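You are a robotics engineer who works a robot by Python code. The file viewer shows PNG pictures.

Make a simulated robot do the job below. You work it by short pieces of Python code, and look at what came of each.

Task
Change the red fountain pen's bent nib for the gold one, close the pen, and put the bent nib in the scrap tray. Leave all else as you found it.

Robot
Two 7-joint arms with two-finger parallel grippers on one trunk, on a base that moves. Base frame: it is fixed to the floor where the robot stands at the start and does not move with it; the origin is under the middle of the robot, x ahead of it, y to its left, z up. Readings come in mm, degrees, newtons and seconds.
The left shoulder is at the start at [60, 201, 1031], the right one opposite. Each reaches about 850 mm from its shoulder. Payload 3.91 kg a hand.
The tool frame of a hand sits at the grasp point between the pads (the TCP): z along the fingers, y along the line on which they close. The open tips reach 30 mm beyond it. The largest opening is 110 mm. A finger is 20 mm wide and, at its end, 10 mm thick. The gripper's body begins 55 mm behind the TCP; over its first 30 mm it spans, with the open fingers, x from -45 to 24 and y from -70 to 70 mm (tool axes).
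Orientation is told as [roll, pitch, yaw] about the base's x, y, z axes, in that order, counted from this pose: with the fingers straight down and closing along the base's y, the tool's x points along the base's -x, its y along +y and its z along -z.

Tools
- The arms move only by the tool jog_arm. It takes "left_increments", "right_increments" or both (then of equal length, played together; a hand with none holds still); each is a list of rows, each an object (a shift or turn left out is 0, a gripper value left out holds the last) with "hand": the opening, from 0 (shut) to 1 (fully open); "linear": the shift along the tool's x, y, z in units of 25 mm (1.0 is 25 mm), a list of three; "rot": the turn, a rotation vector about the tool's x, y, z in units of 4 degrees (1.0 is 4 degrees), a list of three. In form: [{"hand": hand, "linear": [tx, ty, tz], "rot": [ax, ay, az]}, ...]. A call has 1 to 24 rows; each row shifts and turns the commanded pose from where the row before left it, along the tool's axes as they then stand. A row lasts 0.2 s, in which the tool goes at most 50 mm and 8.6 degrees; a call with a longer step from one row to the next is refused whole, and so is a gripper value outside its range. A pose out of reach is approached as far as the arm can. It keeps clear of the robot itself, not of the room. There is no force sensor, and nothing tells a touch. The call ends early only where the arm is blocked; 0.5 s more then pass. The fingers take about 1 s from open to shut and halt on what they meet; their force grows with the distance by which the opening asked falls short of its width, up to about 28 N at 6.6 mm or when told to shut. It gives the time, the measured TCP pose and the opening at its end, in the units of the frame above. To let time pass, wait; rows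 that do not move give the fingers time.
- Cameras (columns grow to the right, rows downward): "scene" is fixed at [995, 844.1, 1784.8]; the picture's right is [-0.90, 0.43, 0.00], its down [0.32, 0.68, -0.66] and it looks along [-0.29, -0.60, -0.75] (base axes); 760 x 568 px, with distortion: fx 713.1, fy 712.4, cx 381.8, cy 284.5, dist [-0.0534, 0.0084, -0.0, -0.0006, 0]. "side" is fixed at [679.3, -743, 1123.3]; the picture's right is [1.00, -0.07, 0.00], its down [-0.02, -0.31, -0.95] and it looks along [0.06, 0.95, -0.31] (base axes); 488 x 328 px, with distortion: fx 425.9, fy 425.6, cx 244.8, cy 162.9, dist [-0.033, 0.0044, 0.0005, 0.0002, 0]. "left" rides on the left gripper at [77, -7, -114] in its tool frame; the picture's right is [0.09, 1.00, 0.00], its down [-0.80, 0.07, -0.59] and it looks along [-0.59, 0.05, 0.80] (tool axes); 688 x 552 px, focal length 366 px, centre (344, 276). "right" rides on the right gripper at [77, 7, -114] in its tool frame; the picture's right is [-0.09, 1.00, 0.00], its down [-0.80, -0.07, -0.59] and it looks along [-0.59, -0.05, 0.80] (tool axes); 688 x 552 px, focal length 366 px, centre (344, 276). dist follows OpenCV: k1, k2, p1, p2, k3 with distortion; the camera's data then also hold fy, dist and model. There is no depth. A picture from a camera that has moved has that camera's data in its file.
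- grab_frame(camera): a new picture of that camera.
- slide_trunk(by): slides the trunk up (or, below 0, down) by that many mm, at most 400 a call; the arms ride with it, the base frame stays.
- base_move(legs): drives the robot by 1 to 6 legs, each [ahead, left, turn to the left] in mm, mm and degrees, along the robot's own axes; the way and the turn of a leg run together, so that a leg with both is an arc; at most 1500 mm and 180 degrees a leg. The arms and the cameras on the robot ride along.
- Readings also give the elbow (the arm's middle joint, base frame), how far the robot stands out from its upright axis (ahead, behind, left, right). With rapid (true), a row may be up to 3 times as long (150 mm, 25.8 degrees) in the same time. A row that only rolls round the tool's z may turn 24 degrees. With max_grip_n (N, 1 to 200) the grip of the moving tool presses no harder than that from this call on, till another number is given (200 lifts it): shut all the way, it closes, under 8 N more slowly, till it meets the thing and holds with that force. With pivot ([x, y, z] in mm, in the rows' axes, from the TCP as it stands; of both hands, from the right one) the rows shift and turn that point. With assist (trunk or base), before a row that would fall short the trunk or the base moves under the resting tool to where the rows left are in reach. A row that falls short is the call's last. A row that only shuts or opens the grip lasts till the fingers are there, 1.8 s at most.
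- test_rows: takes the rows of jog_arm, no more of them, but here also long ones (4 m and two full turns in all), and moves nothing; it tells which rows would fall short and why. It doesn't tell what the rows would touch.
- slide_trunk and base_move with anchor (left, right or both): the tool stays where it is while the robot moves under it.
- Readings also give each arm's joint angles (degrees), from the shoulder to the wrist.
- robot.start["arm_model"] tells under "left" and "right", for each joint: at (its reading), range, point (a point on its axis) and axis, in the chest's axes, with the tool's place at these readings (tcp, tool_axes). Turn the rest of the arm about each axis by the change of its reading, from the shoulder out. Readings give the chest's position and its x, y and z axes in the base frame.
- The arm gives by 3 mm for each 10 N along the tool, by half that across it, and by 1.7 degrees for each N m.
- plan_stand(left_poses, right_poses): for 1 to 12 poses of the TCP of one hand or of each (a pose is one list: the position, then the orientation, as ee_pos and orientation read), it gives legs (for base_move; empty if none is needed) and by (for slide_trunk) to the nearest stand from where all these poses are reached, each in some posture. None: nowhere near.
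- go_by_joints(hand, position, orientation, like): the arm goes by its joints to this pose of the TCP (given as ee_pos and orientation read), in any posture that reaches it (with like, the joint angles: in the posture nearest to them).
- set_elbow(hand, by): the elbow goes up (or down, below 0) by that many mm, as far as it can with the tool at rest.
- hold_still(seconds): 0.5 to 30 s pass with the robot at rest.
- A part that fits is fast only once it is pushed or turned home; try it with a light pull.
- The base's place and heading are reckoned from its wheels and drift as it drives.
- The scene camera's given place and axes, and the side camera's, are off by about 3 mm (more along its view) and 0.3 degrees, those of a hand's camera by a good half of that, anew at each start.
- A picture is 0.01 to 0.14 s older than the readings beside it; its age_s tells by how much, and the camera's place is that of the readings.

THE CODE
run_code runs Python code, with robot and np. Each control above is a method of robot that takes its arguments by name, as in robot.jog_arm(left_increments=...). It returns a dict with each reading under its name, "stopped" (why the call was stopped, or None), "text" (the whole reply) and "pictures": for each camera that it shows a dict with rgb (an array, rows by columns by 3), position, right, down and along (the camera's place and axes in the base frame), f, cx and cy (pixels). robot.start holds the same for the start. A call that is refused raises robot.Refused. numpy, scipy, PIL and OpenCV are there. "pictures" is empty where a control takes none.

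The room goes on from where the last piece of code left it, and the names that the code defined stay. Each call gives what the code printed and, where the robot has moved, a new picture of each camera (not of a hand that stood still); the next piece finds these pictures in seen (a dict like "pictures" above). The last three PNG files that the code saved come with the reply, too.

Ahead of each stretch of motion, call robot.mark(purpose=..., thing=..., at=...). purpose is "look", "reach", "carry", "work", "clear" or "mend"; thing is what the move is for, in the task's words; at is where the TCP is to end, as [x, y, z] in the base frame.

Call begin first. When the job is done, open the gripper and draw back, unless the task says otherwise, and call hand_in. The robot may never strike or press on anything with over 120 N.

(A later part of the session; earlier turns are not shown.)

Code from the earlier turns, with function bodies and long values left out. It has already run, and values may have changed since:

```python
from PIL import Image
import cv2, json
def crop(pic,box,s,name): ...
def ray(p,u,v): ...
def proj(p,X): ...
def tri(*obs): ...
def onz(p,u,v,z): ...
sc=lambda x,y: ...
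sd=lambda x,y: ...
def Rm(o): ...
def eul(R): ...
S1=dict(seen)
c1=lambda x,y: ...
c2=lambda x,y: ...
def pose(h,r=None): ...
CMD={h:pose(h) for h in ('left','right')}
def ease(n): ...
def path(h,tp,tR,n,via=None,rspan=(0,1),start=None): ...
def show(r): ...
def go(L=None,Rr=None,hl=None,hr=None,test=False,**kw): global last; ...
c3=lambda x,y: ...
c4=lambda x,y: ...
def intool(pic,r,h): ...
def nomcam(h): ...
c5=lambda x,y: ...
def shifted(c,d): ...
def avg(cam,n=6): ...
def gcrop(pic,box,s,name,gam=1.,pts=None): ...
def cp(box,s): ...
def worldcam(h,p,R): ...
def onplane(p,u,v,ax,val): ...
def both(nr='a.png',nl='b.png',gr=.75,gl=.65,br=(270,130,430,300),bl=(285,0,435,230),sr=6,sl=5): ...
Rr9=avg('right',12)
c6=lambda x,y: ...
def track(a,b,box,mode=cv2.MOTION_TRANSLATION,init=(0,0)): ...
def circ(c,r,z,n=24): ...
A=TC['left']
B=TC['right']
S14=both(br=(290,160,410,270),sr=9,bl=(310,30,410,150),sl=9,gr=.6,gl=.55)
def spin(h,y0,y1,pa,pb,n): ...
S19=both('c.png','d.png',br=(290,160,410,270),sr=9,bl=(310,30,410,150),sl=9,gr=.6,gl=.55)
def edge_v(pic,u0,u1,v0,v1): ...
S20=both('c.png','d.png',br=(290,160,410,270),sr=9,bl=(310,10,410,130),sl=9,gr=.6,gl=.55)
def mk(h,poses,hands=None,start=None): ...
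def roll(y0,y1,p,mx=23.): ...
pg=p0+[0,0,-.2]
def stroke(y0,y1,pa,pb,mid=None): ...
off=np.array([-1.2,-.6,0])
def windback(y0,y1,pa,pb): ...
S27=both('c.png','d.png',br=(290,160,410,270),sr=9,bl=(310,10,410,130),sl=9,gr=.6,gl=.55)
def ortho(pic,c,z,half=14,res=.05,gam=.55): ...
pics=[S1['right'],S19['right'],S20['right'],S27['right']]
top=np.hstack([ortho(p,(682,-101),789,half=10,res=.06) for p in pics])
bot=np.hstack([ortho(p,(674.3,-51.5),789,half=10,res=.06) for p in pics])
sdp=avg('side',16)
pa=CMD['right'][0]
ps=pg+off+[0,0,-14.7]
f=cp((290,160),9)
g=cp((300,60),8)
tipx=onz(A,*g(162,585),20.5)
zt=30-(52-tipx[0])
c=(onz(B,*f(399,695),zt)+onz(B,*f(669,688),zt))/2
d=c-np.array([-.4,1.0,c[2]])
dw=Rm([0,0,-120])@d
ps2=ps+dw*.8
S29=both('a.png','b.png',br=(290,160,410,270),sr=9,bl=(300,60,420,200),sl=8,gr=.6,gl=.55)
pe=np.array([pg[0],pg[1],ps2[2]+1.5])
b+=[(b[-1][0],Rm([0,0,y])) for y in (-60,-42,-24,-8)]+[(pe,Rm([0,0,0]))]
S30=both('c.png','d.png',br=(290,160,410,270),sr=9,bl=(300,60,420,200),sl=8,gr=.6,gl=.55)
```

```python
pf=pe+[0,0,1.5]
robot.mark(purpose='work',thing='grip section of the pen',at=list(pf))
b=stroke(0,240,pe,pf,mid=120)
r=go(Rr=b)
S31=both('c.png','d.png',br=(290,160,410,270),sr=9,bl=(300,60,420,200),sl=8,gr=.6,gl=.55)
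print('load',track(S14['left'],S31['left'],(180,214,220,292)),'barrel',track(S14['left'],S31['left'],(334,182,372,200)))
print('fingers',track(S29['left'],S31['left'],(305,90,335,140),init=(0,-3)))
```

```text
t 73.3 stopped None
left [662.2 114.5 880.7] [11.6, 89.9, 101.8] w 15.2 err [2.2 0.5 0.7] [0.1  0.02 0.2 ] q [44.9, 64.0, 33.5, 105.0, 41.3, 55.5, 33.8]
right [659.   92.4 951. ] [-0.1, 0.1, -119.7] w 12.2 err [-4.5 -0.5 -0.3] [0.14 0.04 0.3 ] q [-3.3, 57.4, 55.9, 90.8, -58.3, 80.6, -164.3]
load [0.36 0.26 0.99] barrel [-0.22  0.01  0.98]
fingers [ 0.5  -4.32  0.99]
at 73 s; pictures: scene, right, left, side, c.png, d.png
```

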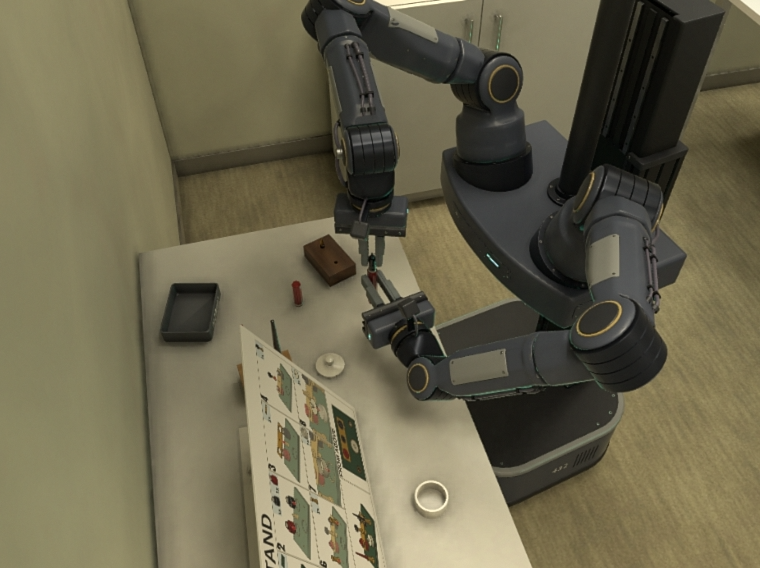

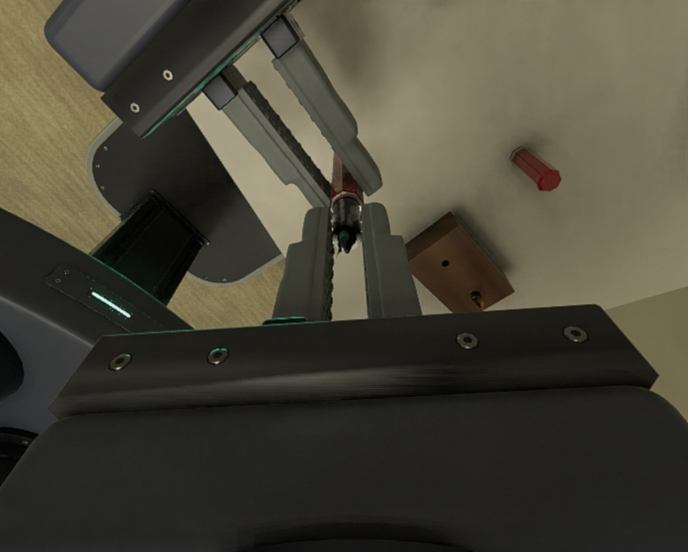

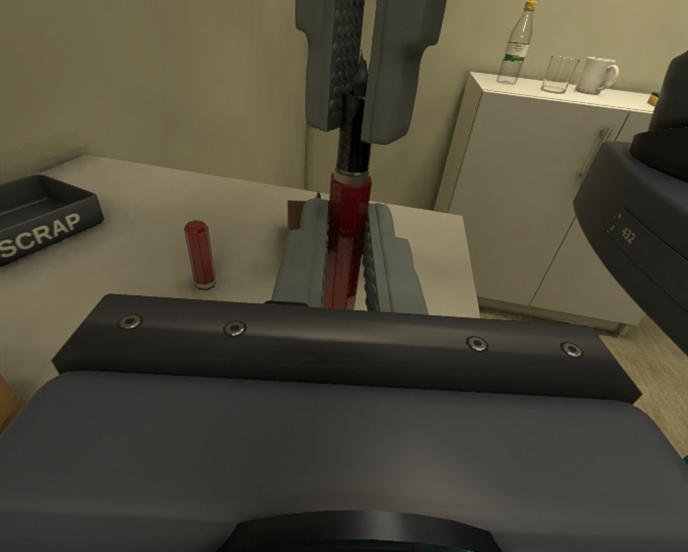

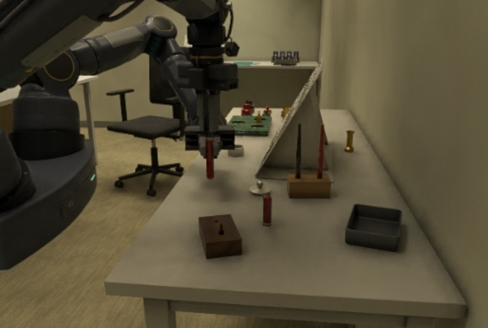

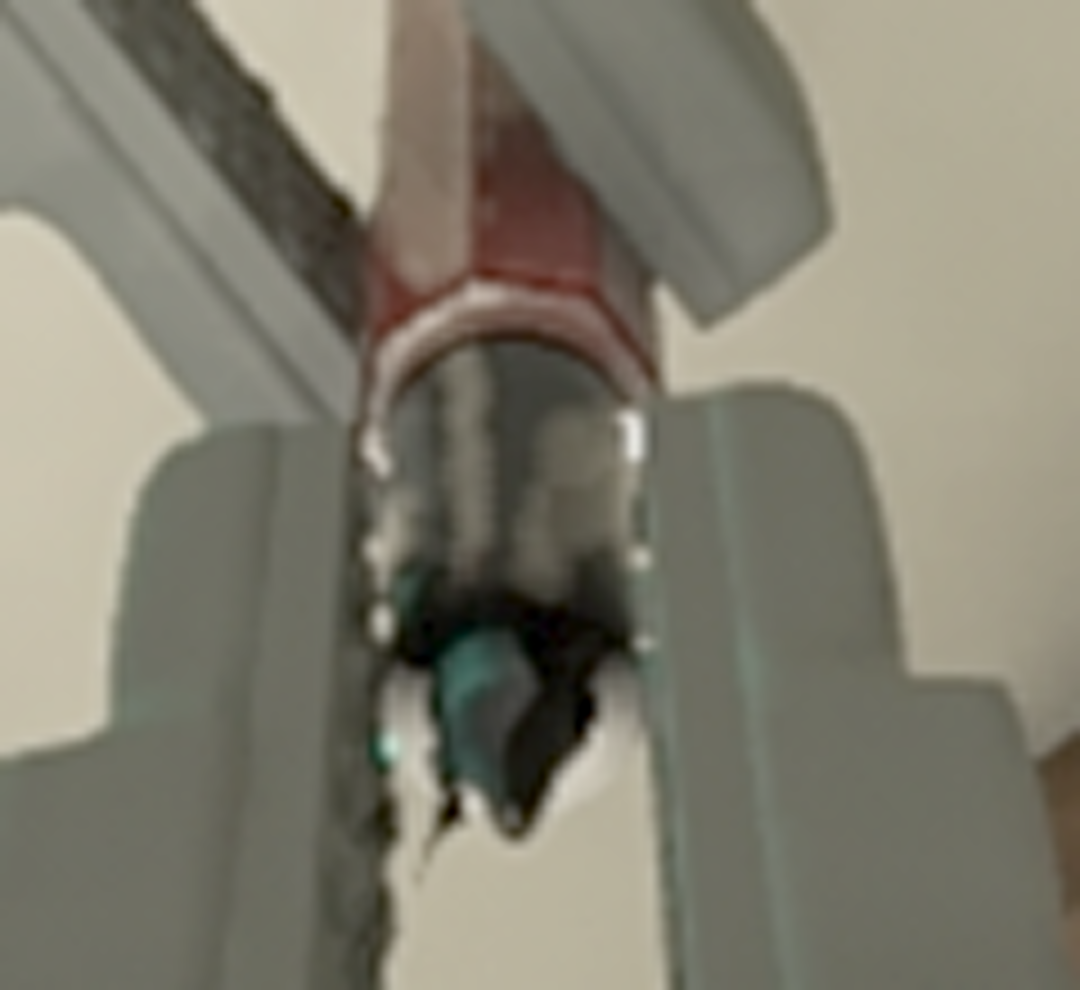

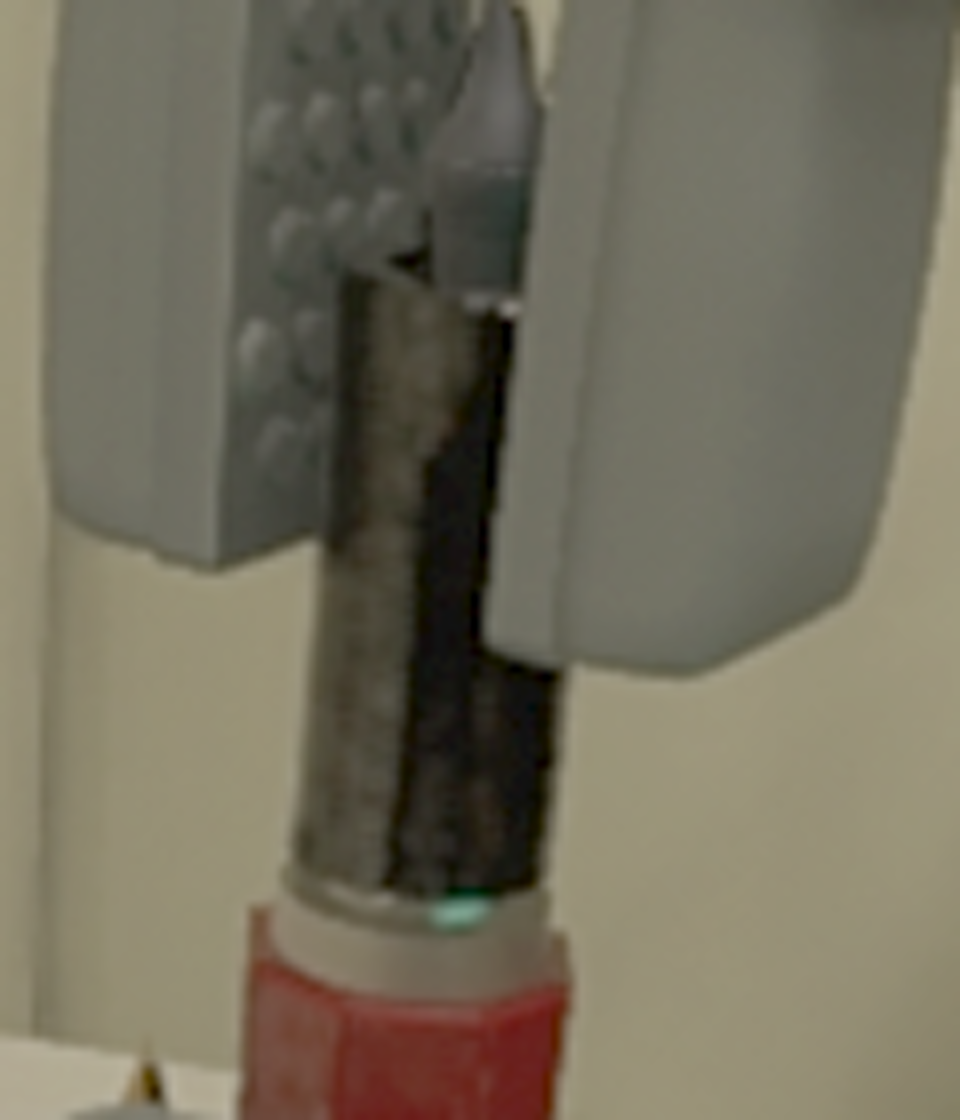

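```python
robot.mark(purpose='work',thing='grip section of the pen',at=list(pf+[0,0,3]))
r=go(Rr=path('right',pf+[0,0,3],None,2))
S32=both('c.png','d.png',br=(290,160,410,270),sr=9,bl=(300,60,420,200),sl=8,gr=.6,gl=.55)
print('load',track(S14['left'],S32['left'],(180,214,220,292)))
print('fingers',track(S29['left'],S32['left'],(305,90,335,140),init=(0,-6)))
```

```text
t 73.9 stopped None
left [660.3 114.7 881.2] [-64.9, 90.0, 25.1] w 15.2 err [0.3 0.7 1.2] [ 0. -0.  0.] q [44.9, 63.9, 33.6, 105.1, 41.3, 55.6, 33.8]
right [659.9  90.5 953.9] [0.0, 0.0, -119.8] w 12.2 err [-3.6 -2.4 -0.4] [0.  0.  0.2] q [-3.5, 57.2, 55.9, 90.8, -58.1, 80.7, -164.2]
load [-0.09  2.94  0.99]
fingers [ 0.44 -4.37  0.99]
at 74 s; pictures: scene, left, side, c.png, d.png
```

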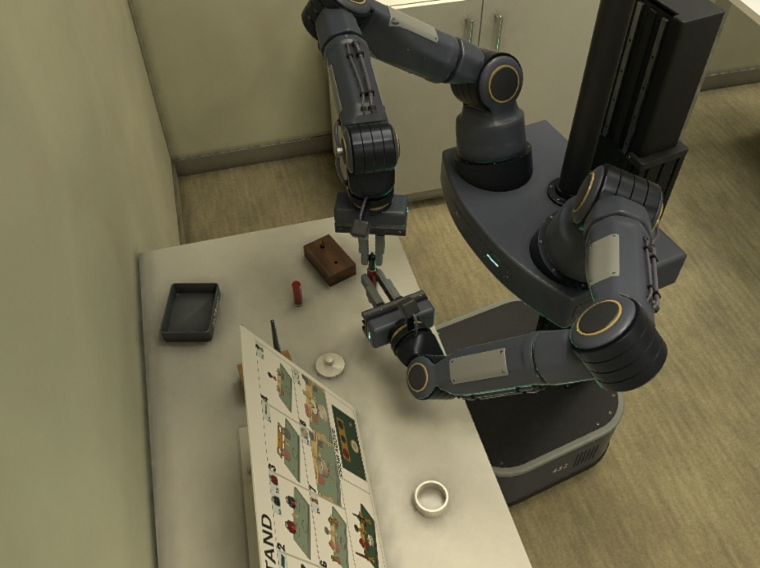

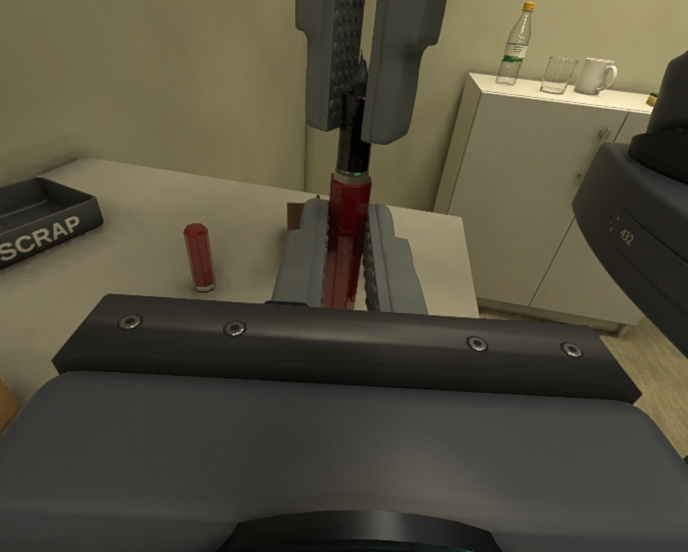

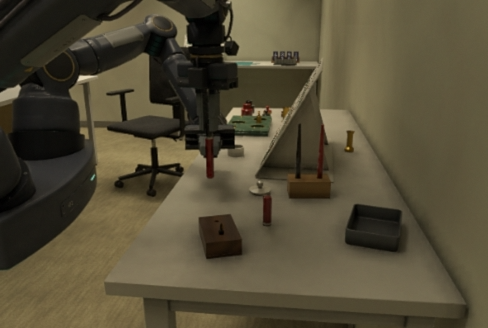

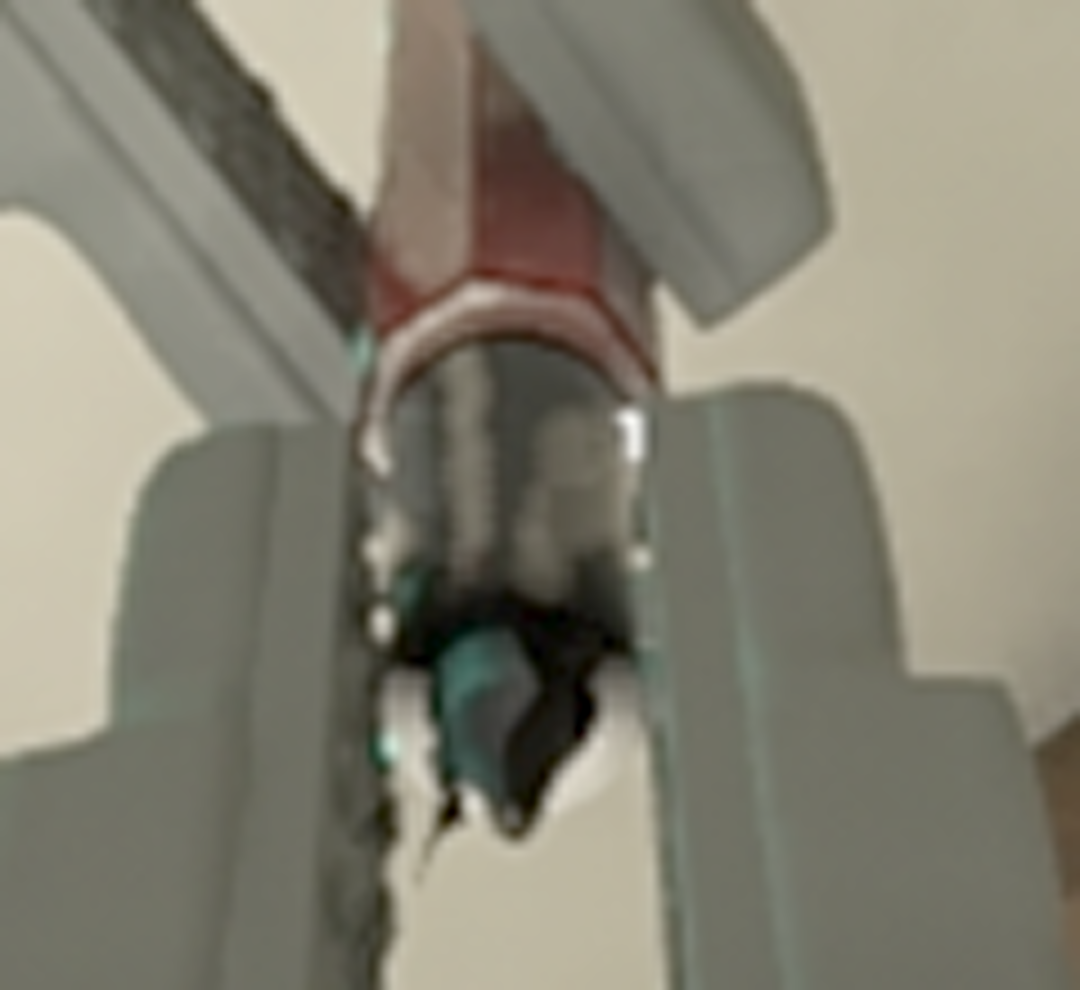

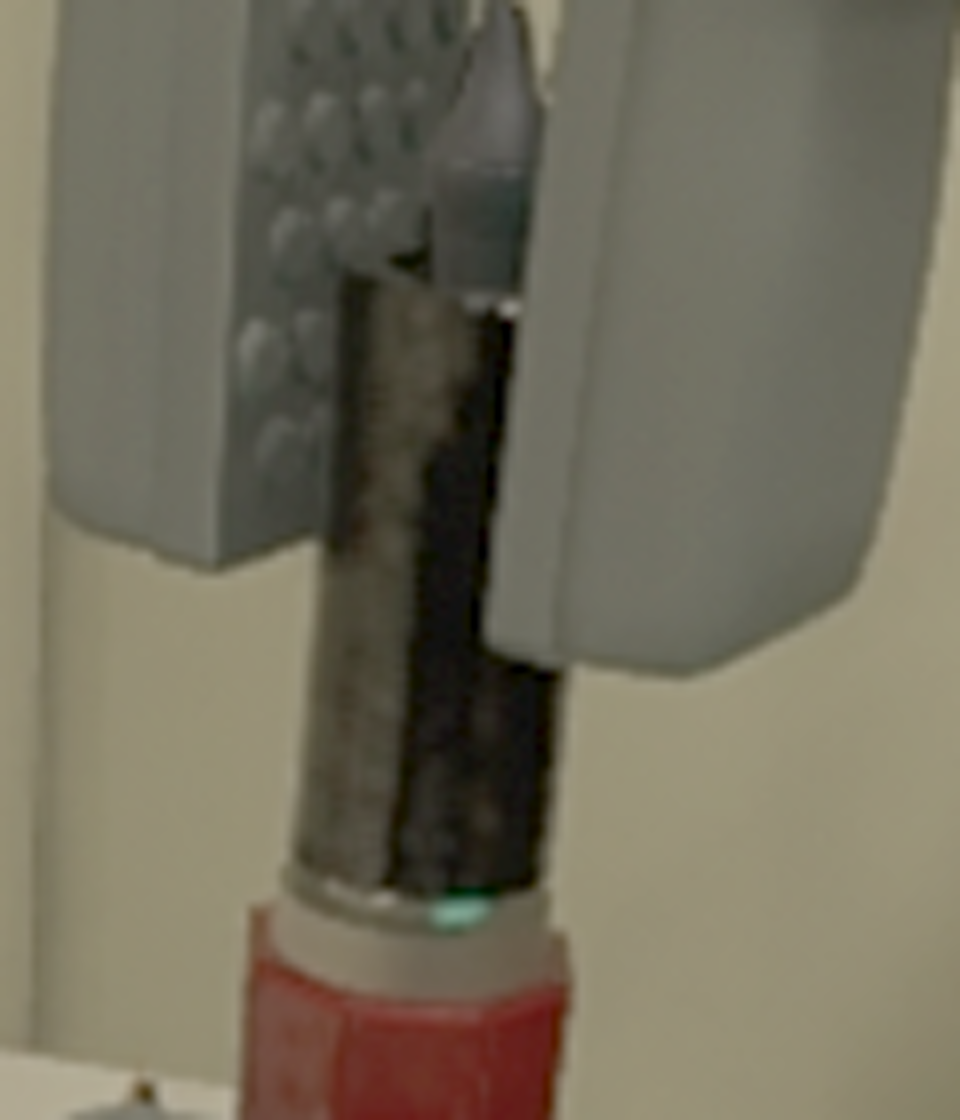

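```python
def regrip(y0,y1,pa,pb,op=.19):
    R=CMD['right'][1]
    b=[(pa,R),(pa,R)]+windback(y0,y1,pa,pb)
    hs=[0.,op]+[op]*(len(b)-3)+[op-.02]
    return go(Rr=b+[b[-1]],hr=hs+[0.])
robot.mark(purpose='work',thing='grip section of the pen',at=list(pf+[0,0,4]))
pb=ps2+[0,0,1.7]
r=regrip(240,-120,pf+[0,0,-.3],pb)
S33=both('a.png','b.png',br=(290,160,410,270),sr=9,bl=(300,60,420,200),sl=8,gr=.6,gl=.55)
assert 11.5<r['right_gripper_width']<13
pf2=pf+[0,0,3.5]
r=go(Rr=stroke(-120,240,pb,pf2,mid=60))
S34=both('c.png','d.png',br=(290,160,410,270),sr=9,bl=(300,60,420,200),sl=8,gr=.6,gl=.55)
for S in(S33,S34):print('load',track(S14['left'],S['left'],(180,214,220,292)))
print('fingers',track(S33['left'],S34['left'],(305,85,335,135),init=(0,-6)))
```

```text
t 79.0 stopped None
left [660.8 114.8 879.9] [4.9, 89.8, 95.1] w 15.2 err [ 0.8  0.8 -0.1] [0.2  0.02 0.2 ] q [44.9, 64.1, 33.5, 104.9, 41.2, 55.5, 33.8]
right [661.1  93.1 950.9] [-0.3, -0.1, -120.1] w 12.2 err [-2.1  0.8  0.9] [ 0.06  0.31 -0.1 ] q [-51.2, 44.7, -19.8, 90.5, -2.6, 58.4, 157.2]
t 83.1 stopped None
left [661.4 113.5 881.8] [11.4, 90.0, 101.7] w 15.2 err [ 1.4 -0.5  1.8] [0.  0.  0.3] q [44.9, 64.1, 33.6, 105.0, 41.3, 55.5, 33.7]
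right [660.6  91.2 954.5] [0.0, 0.1, -119.5] w 12.2 err [-2.9 -1.7 -0.3] [ 0.09 -0.05  0.5 ] q [-3.5, 57.4, 56.0, 90.5, -58.1, 80.9, -164.7]
load [ 0.25 -0.13  1.  ]
load [1.03 1.98 0.99]
fingers [ 0.54 -4.74  0.99]
at 83 s; pictures: scene, left, side, b.png, c.png, d.png
```

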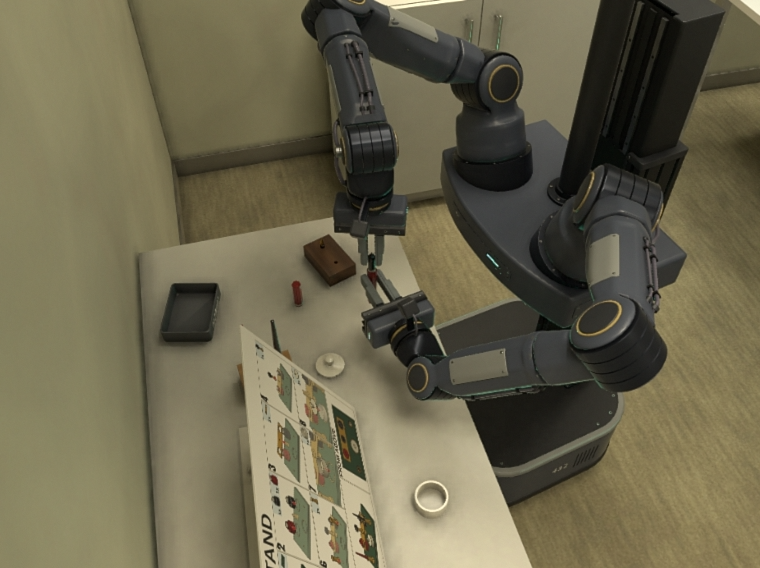

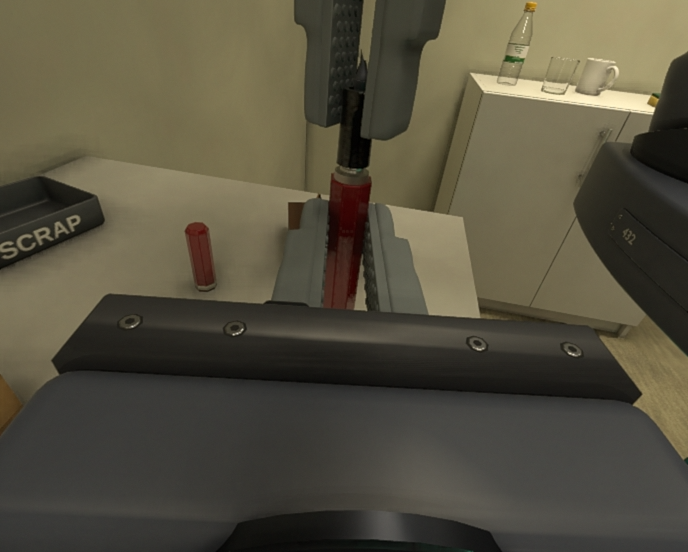

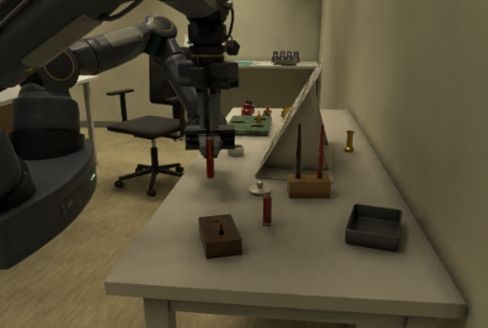

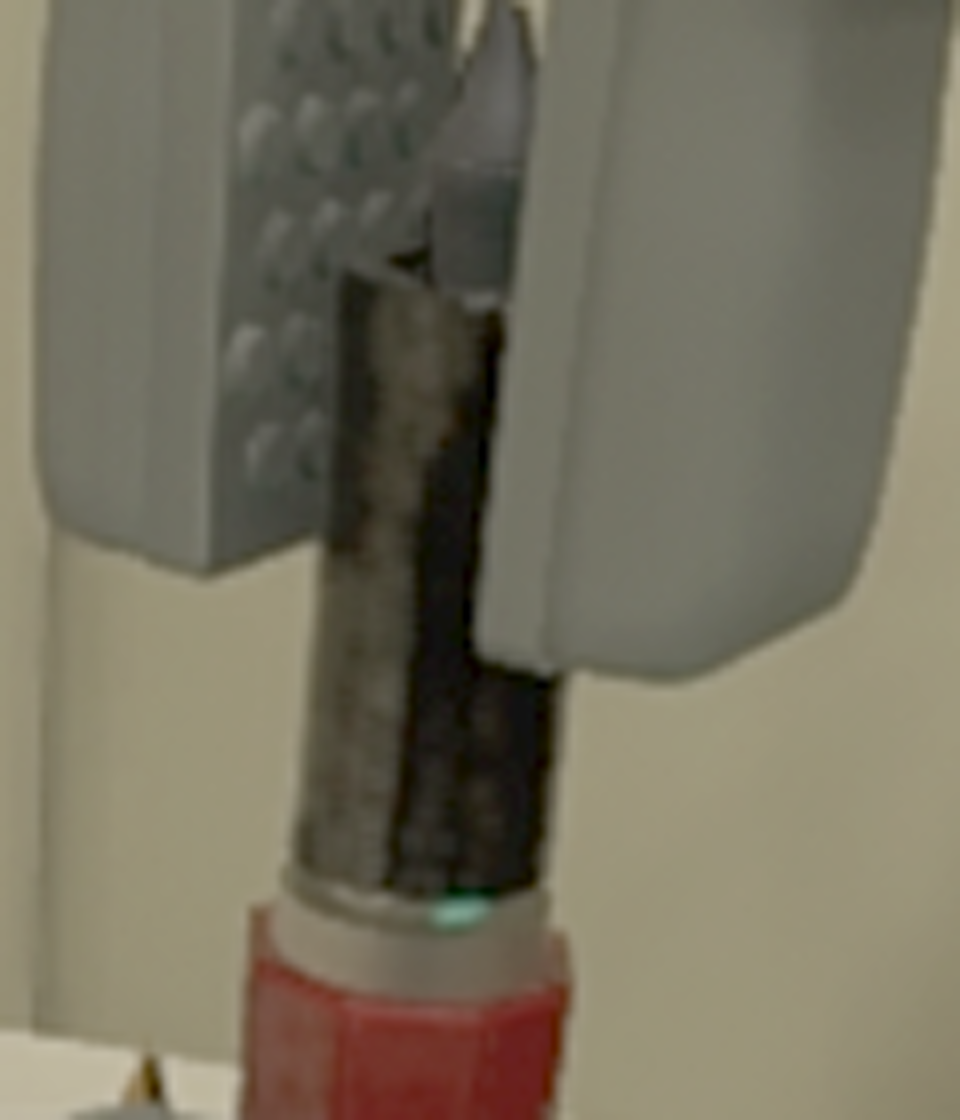

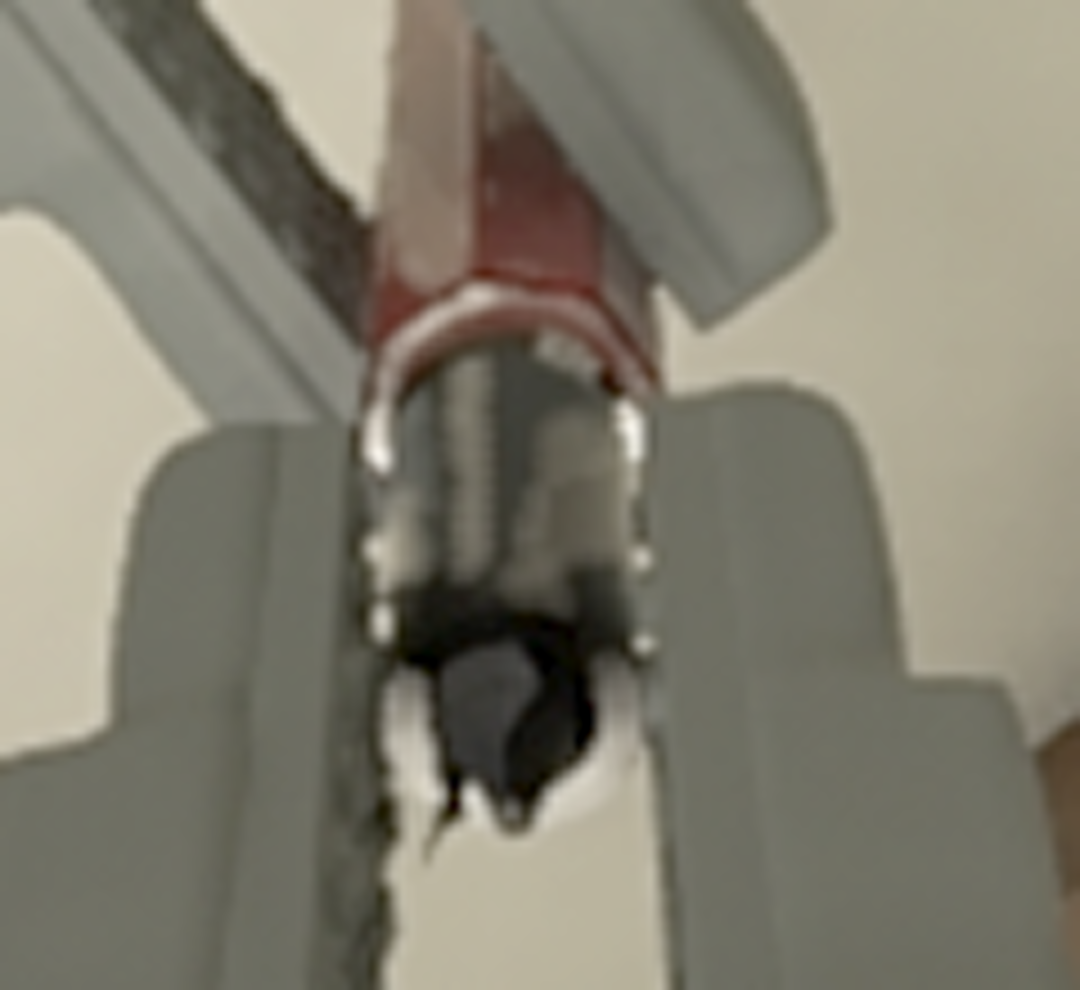

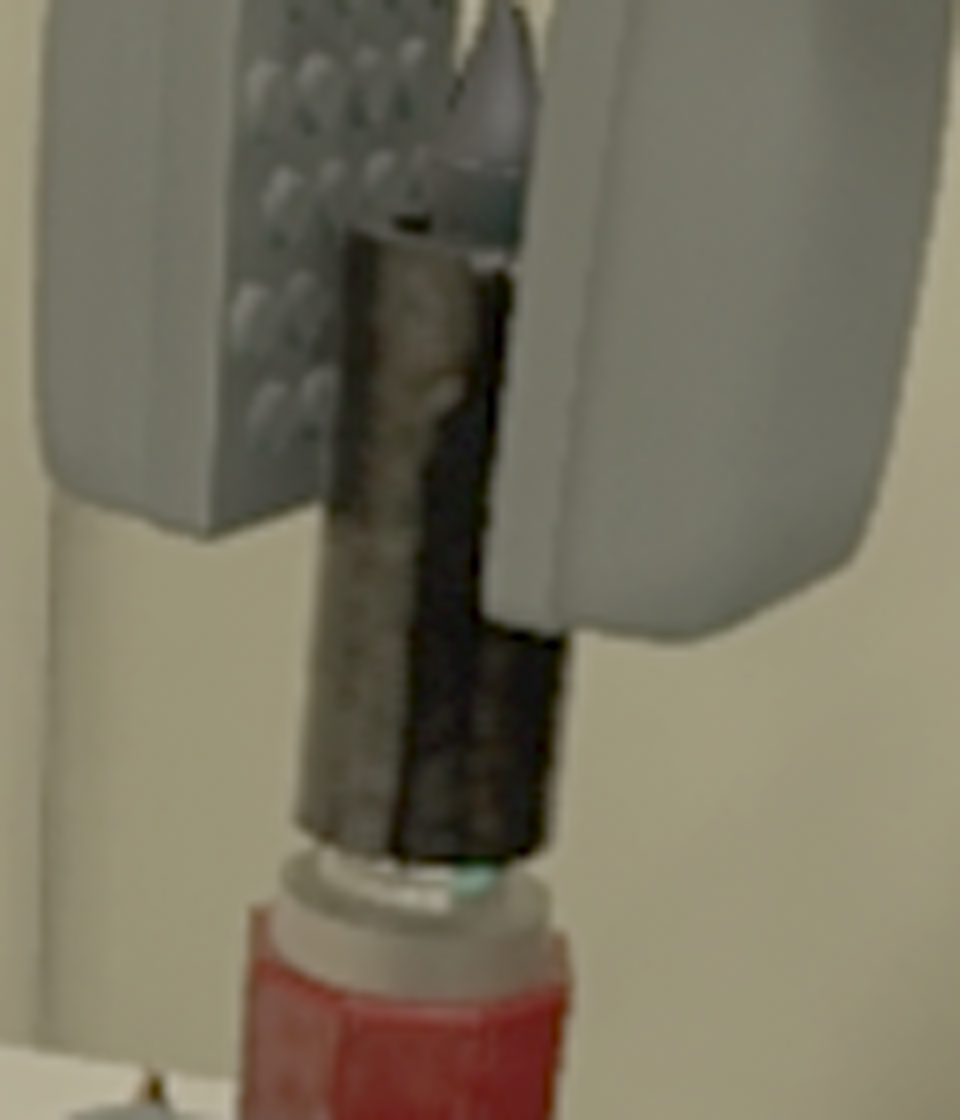

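```python
robot.mark(purpose='work',thing='grip section of the pen',at=list(pf+[0,0,5.5]))
pb=ps2+[0,0,3.2]
r=regrip(240,-120,pf+[0,0,1.3],pb)
S35=both('a.png','b.png',br=(290,160,410,270),sr=9,bl=(300,60,420,200),sl=8,gr=.6,gl=.55)
assert 11.5<r['right_gripper_width']<13
pf3=pf+[0,0,5.5]
r=go(Rr=stroke(-120,240,pb,pf3,mid=60))
S36=both('c.png','d.png',br=(290,160,410,270),sr=9,bl=(300,60,420,200),sl=8,gr=.6,gl=.55)
for S in(S35,S36):print('load',track(S14['left'],S['left'],(180,214,220,292)))
print('fingers',track(S35['left'],S36['left'],(305,80,335,130),init=(0,-8)))
```

```text
t 88.1 stopped None
left [661.1 115.8 879.8] [6.5, 89.8, 96.9] w 15.2 err [ 1.1  1.8 -0.2] [0.2  0.02 0.4 ] q [44.9, 64.0, 33.5, 105.0, 41.2, 55.5, 33.8]
right [660.8  91.6 953. ] [-0.2, 0.0, -120.1] w 12.2 err [-2.4 -0.7  1.5] [ 0.1   0.17 -0.1 ] q [-50.2, 44.2, -18.2, 90.6, -4.0, 58.6, 158.2]
t 92.2 stopped None
left [661.3 115.7 879.9] [33.6, 89.8, 123.7] w 15.2 err [ 1.3  1.7 -0.1] [0.17 0.11 0.1 ] q [44.9, 63.9, 33.6, 105.1, 41.4, 55.4, 33.9]
right [662.6  92.2 959.1] [-0.3, -0.1, -119.8] w 12.2 err [-0.9 -0.7  2.3] [0.06 0.31 0.2 ] q [-3.3, 57.2, 56.9, 89.9, -57.8, 82.0, -164.7]
load [0.26 0.04 1.  ]
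load [0.57 0.03 0.99]
fingers [  0.02 -16.75   0.98]
at 92 s; pictures: scene, right, left, side, b.png, c.png, d.png
```

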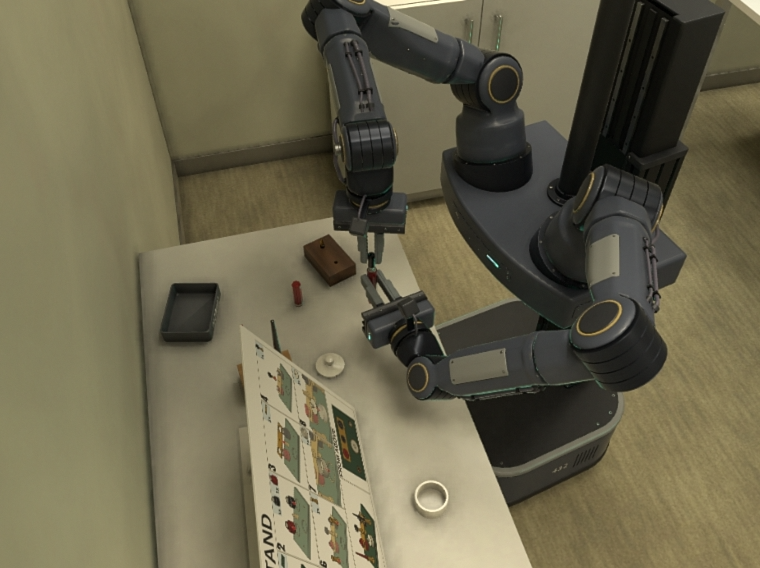

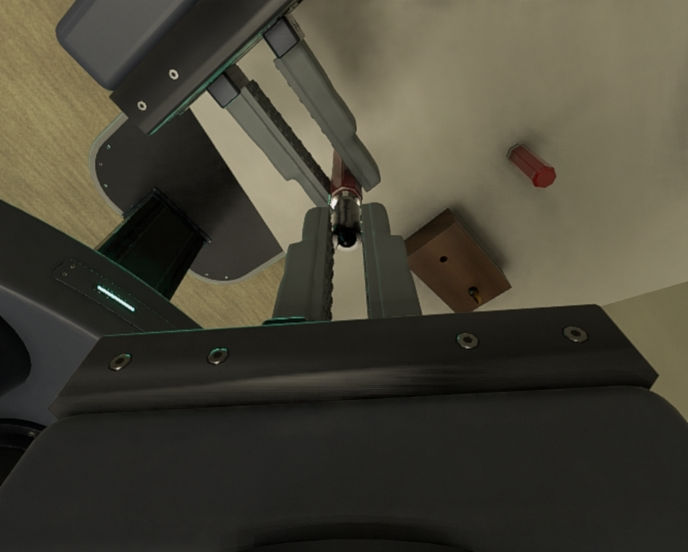

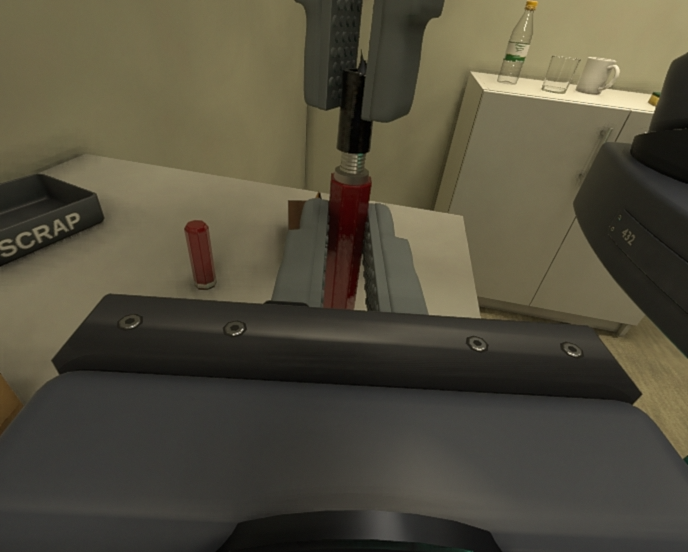

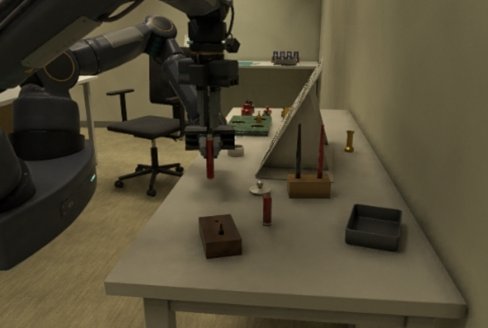

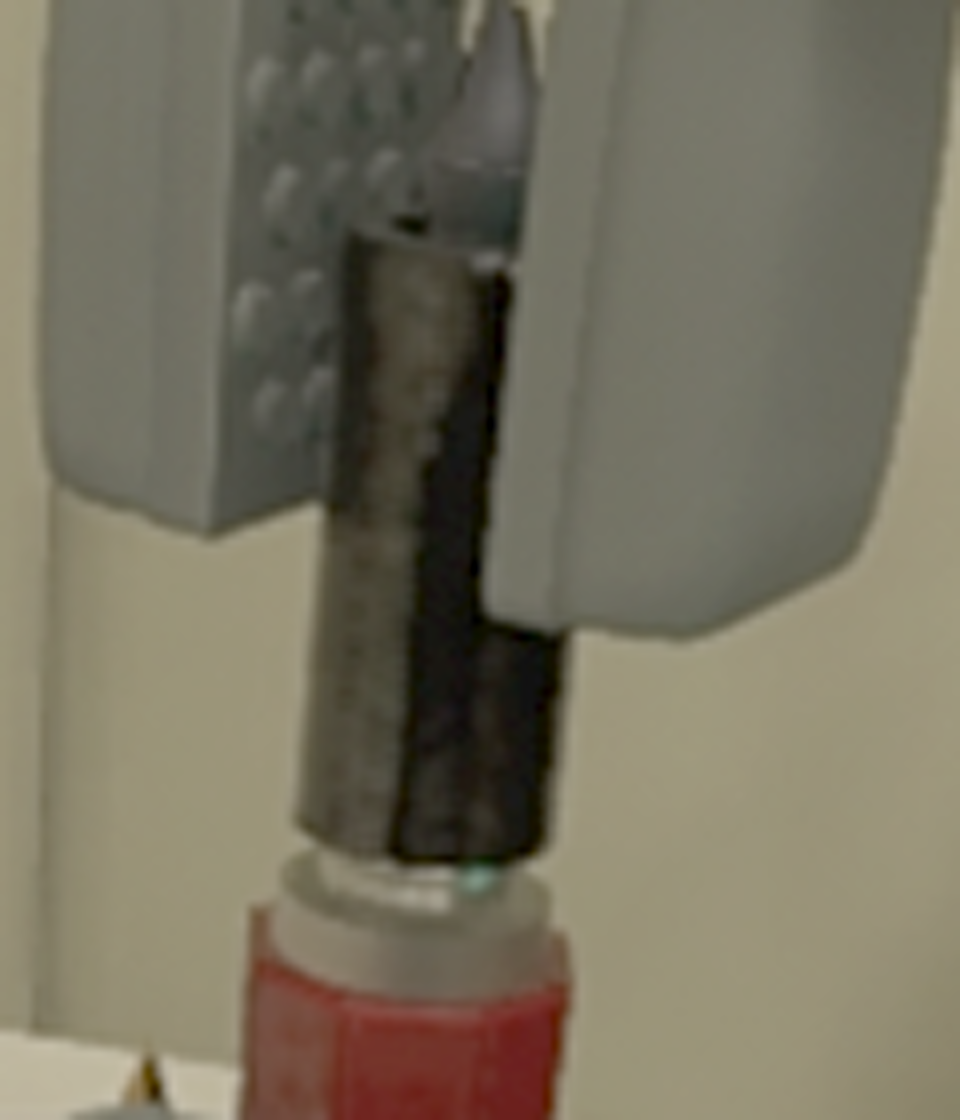

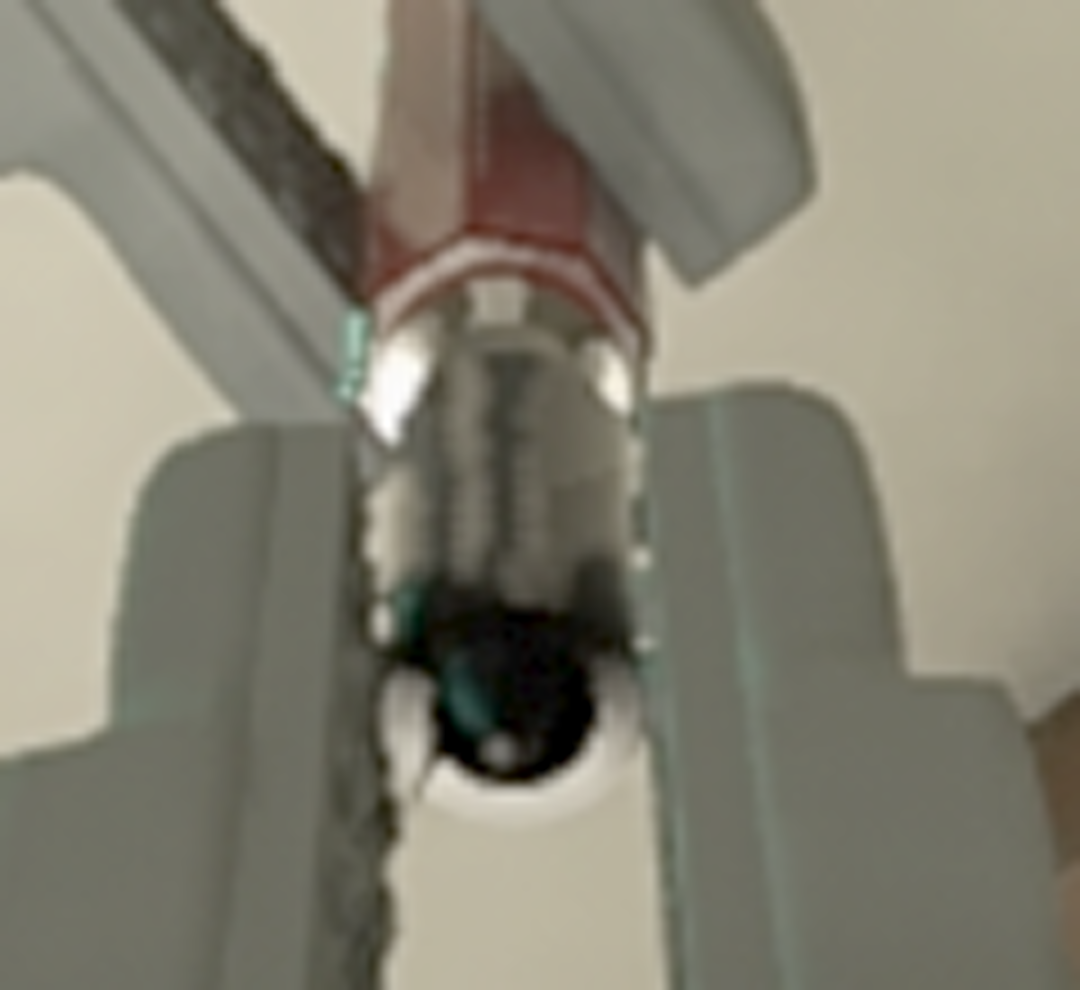

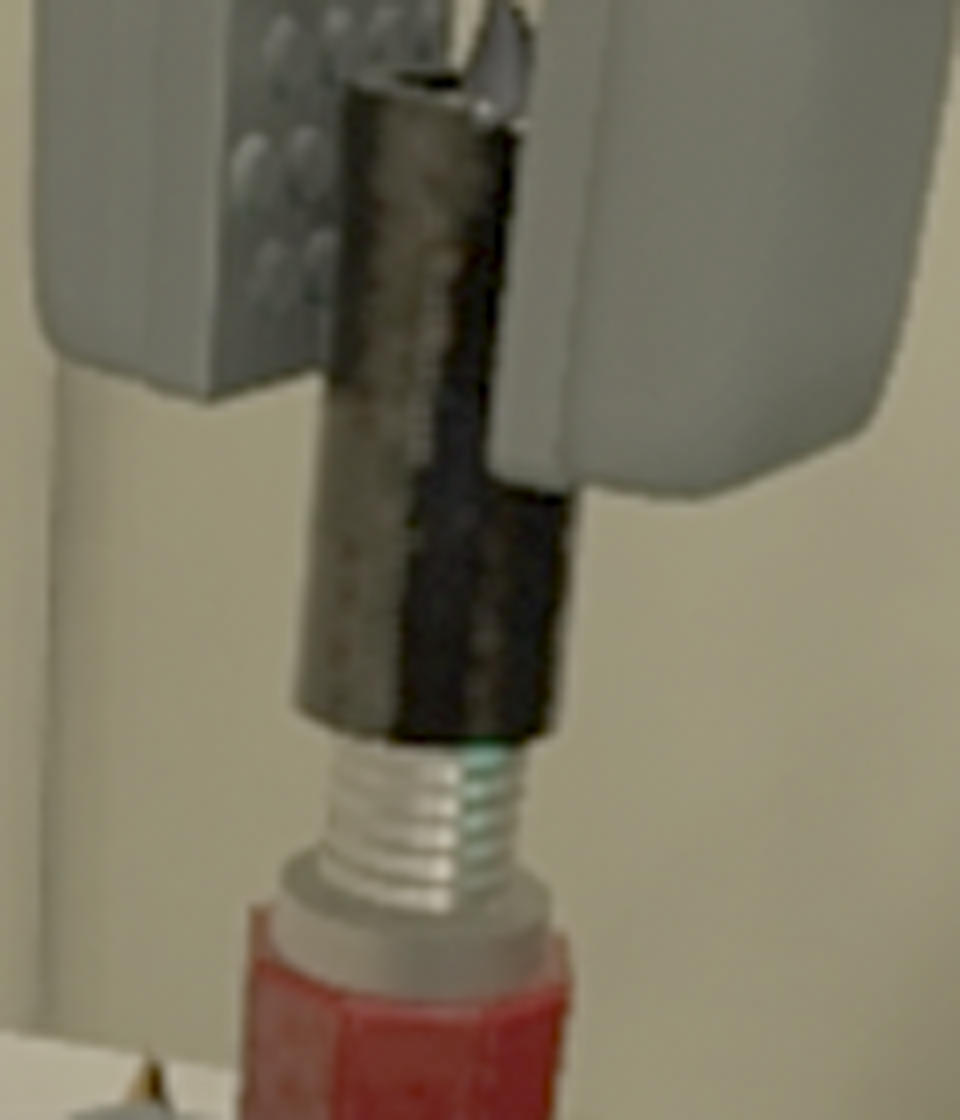

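```python
g=cp((300,60),8)
print('sleeve bottom',onz(A,*g(430,746),16.9),'tips',onz(A,*g(207,403),18.5),onz(A,*g(492,472),12.2),'ring top front',onz(A,*g(415,930),16.4),'sleeve top',onz(A,*g(483,110),17.2))
p,R=CMD['right']
SLV=np.array([780.,-75,803.5])
robot.mark(purpose='carry',thing='grip section of the pen',at=list(SLV))
r=go(Rr=path('right',p+[-.3,0,40],None,7))
S37=both('c.png','d.png',br=(290,160,410,270),sr=9,bl=(300,10,420,200),sl=6,gr=.6,gl=.55)
```

```text
sleeve bottom [35.5  0.2 16.9] tips [ 48.5 -10.6  18.5] [48.2  1.3 12.2] ring top front [27.2  0.3 16.4] sleeve top [60.4 -0.3 17.2]
t 94.1 stopped None
left [660.9 115.8 879.7] [-8.4, 89.8, 81.8] w 15.2 err [ 0.9  1.8 -0.3] [ 0.2  -0.03  0.2 ] q [44.9, 63.9, 33.5, 105.0, 41.2, 55.5, 33.8]
right [661.   92.3 999.5] [-0.1, -0.1, -120.1] w 12.2 err [-2.2 -0.6  2.7] [-0.04  0.14 -0.1 ] q [-4.8, 54.2, 58.5, 86.5, -54.6, 86.4, -166.2]
at 94 s; pictures: scene, right, left, side, c.png, d.png
```

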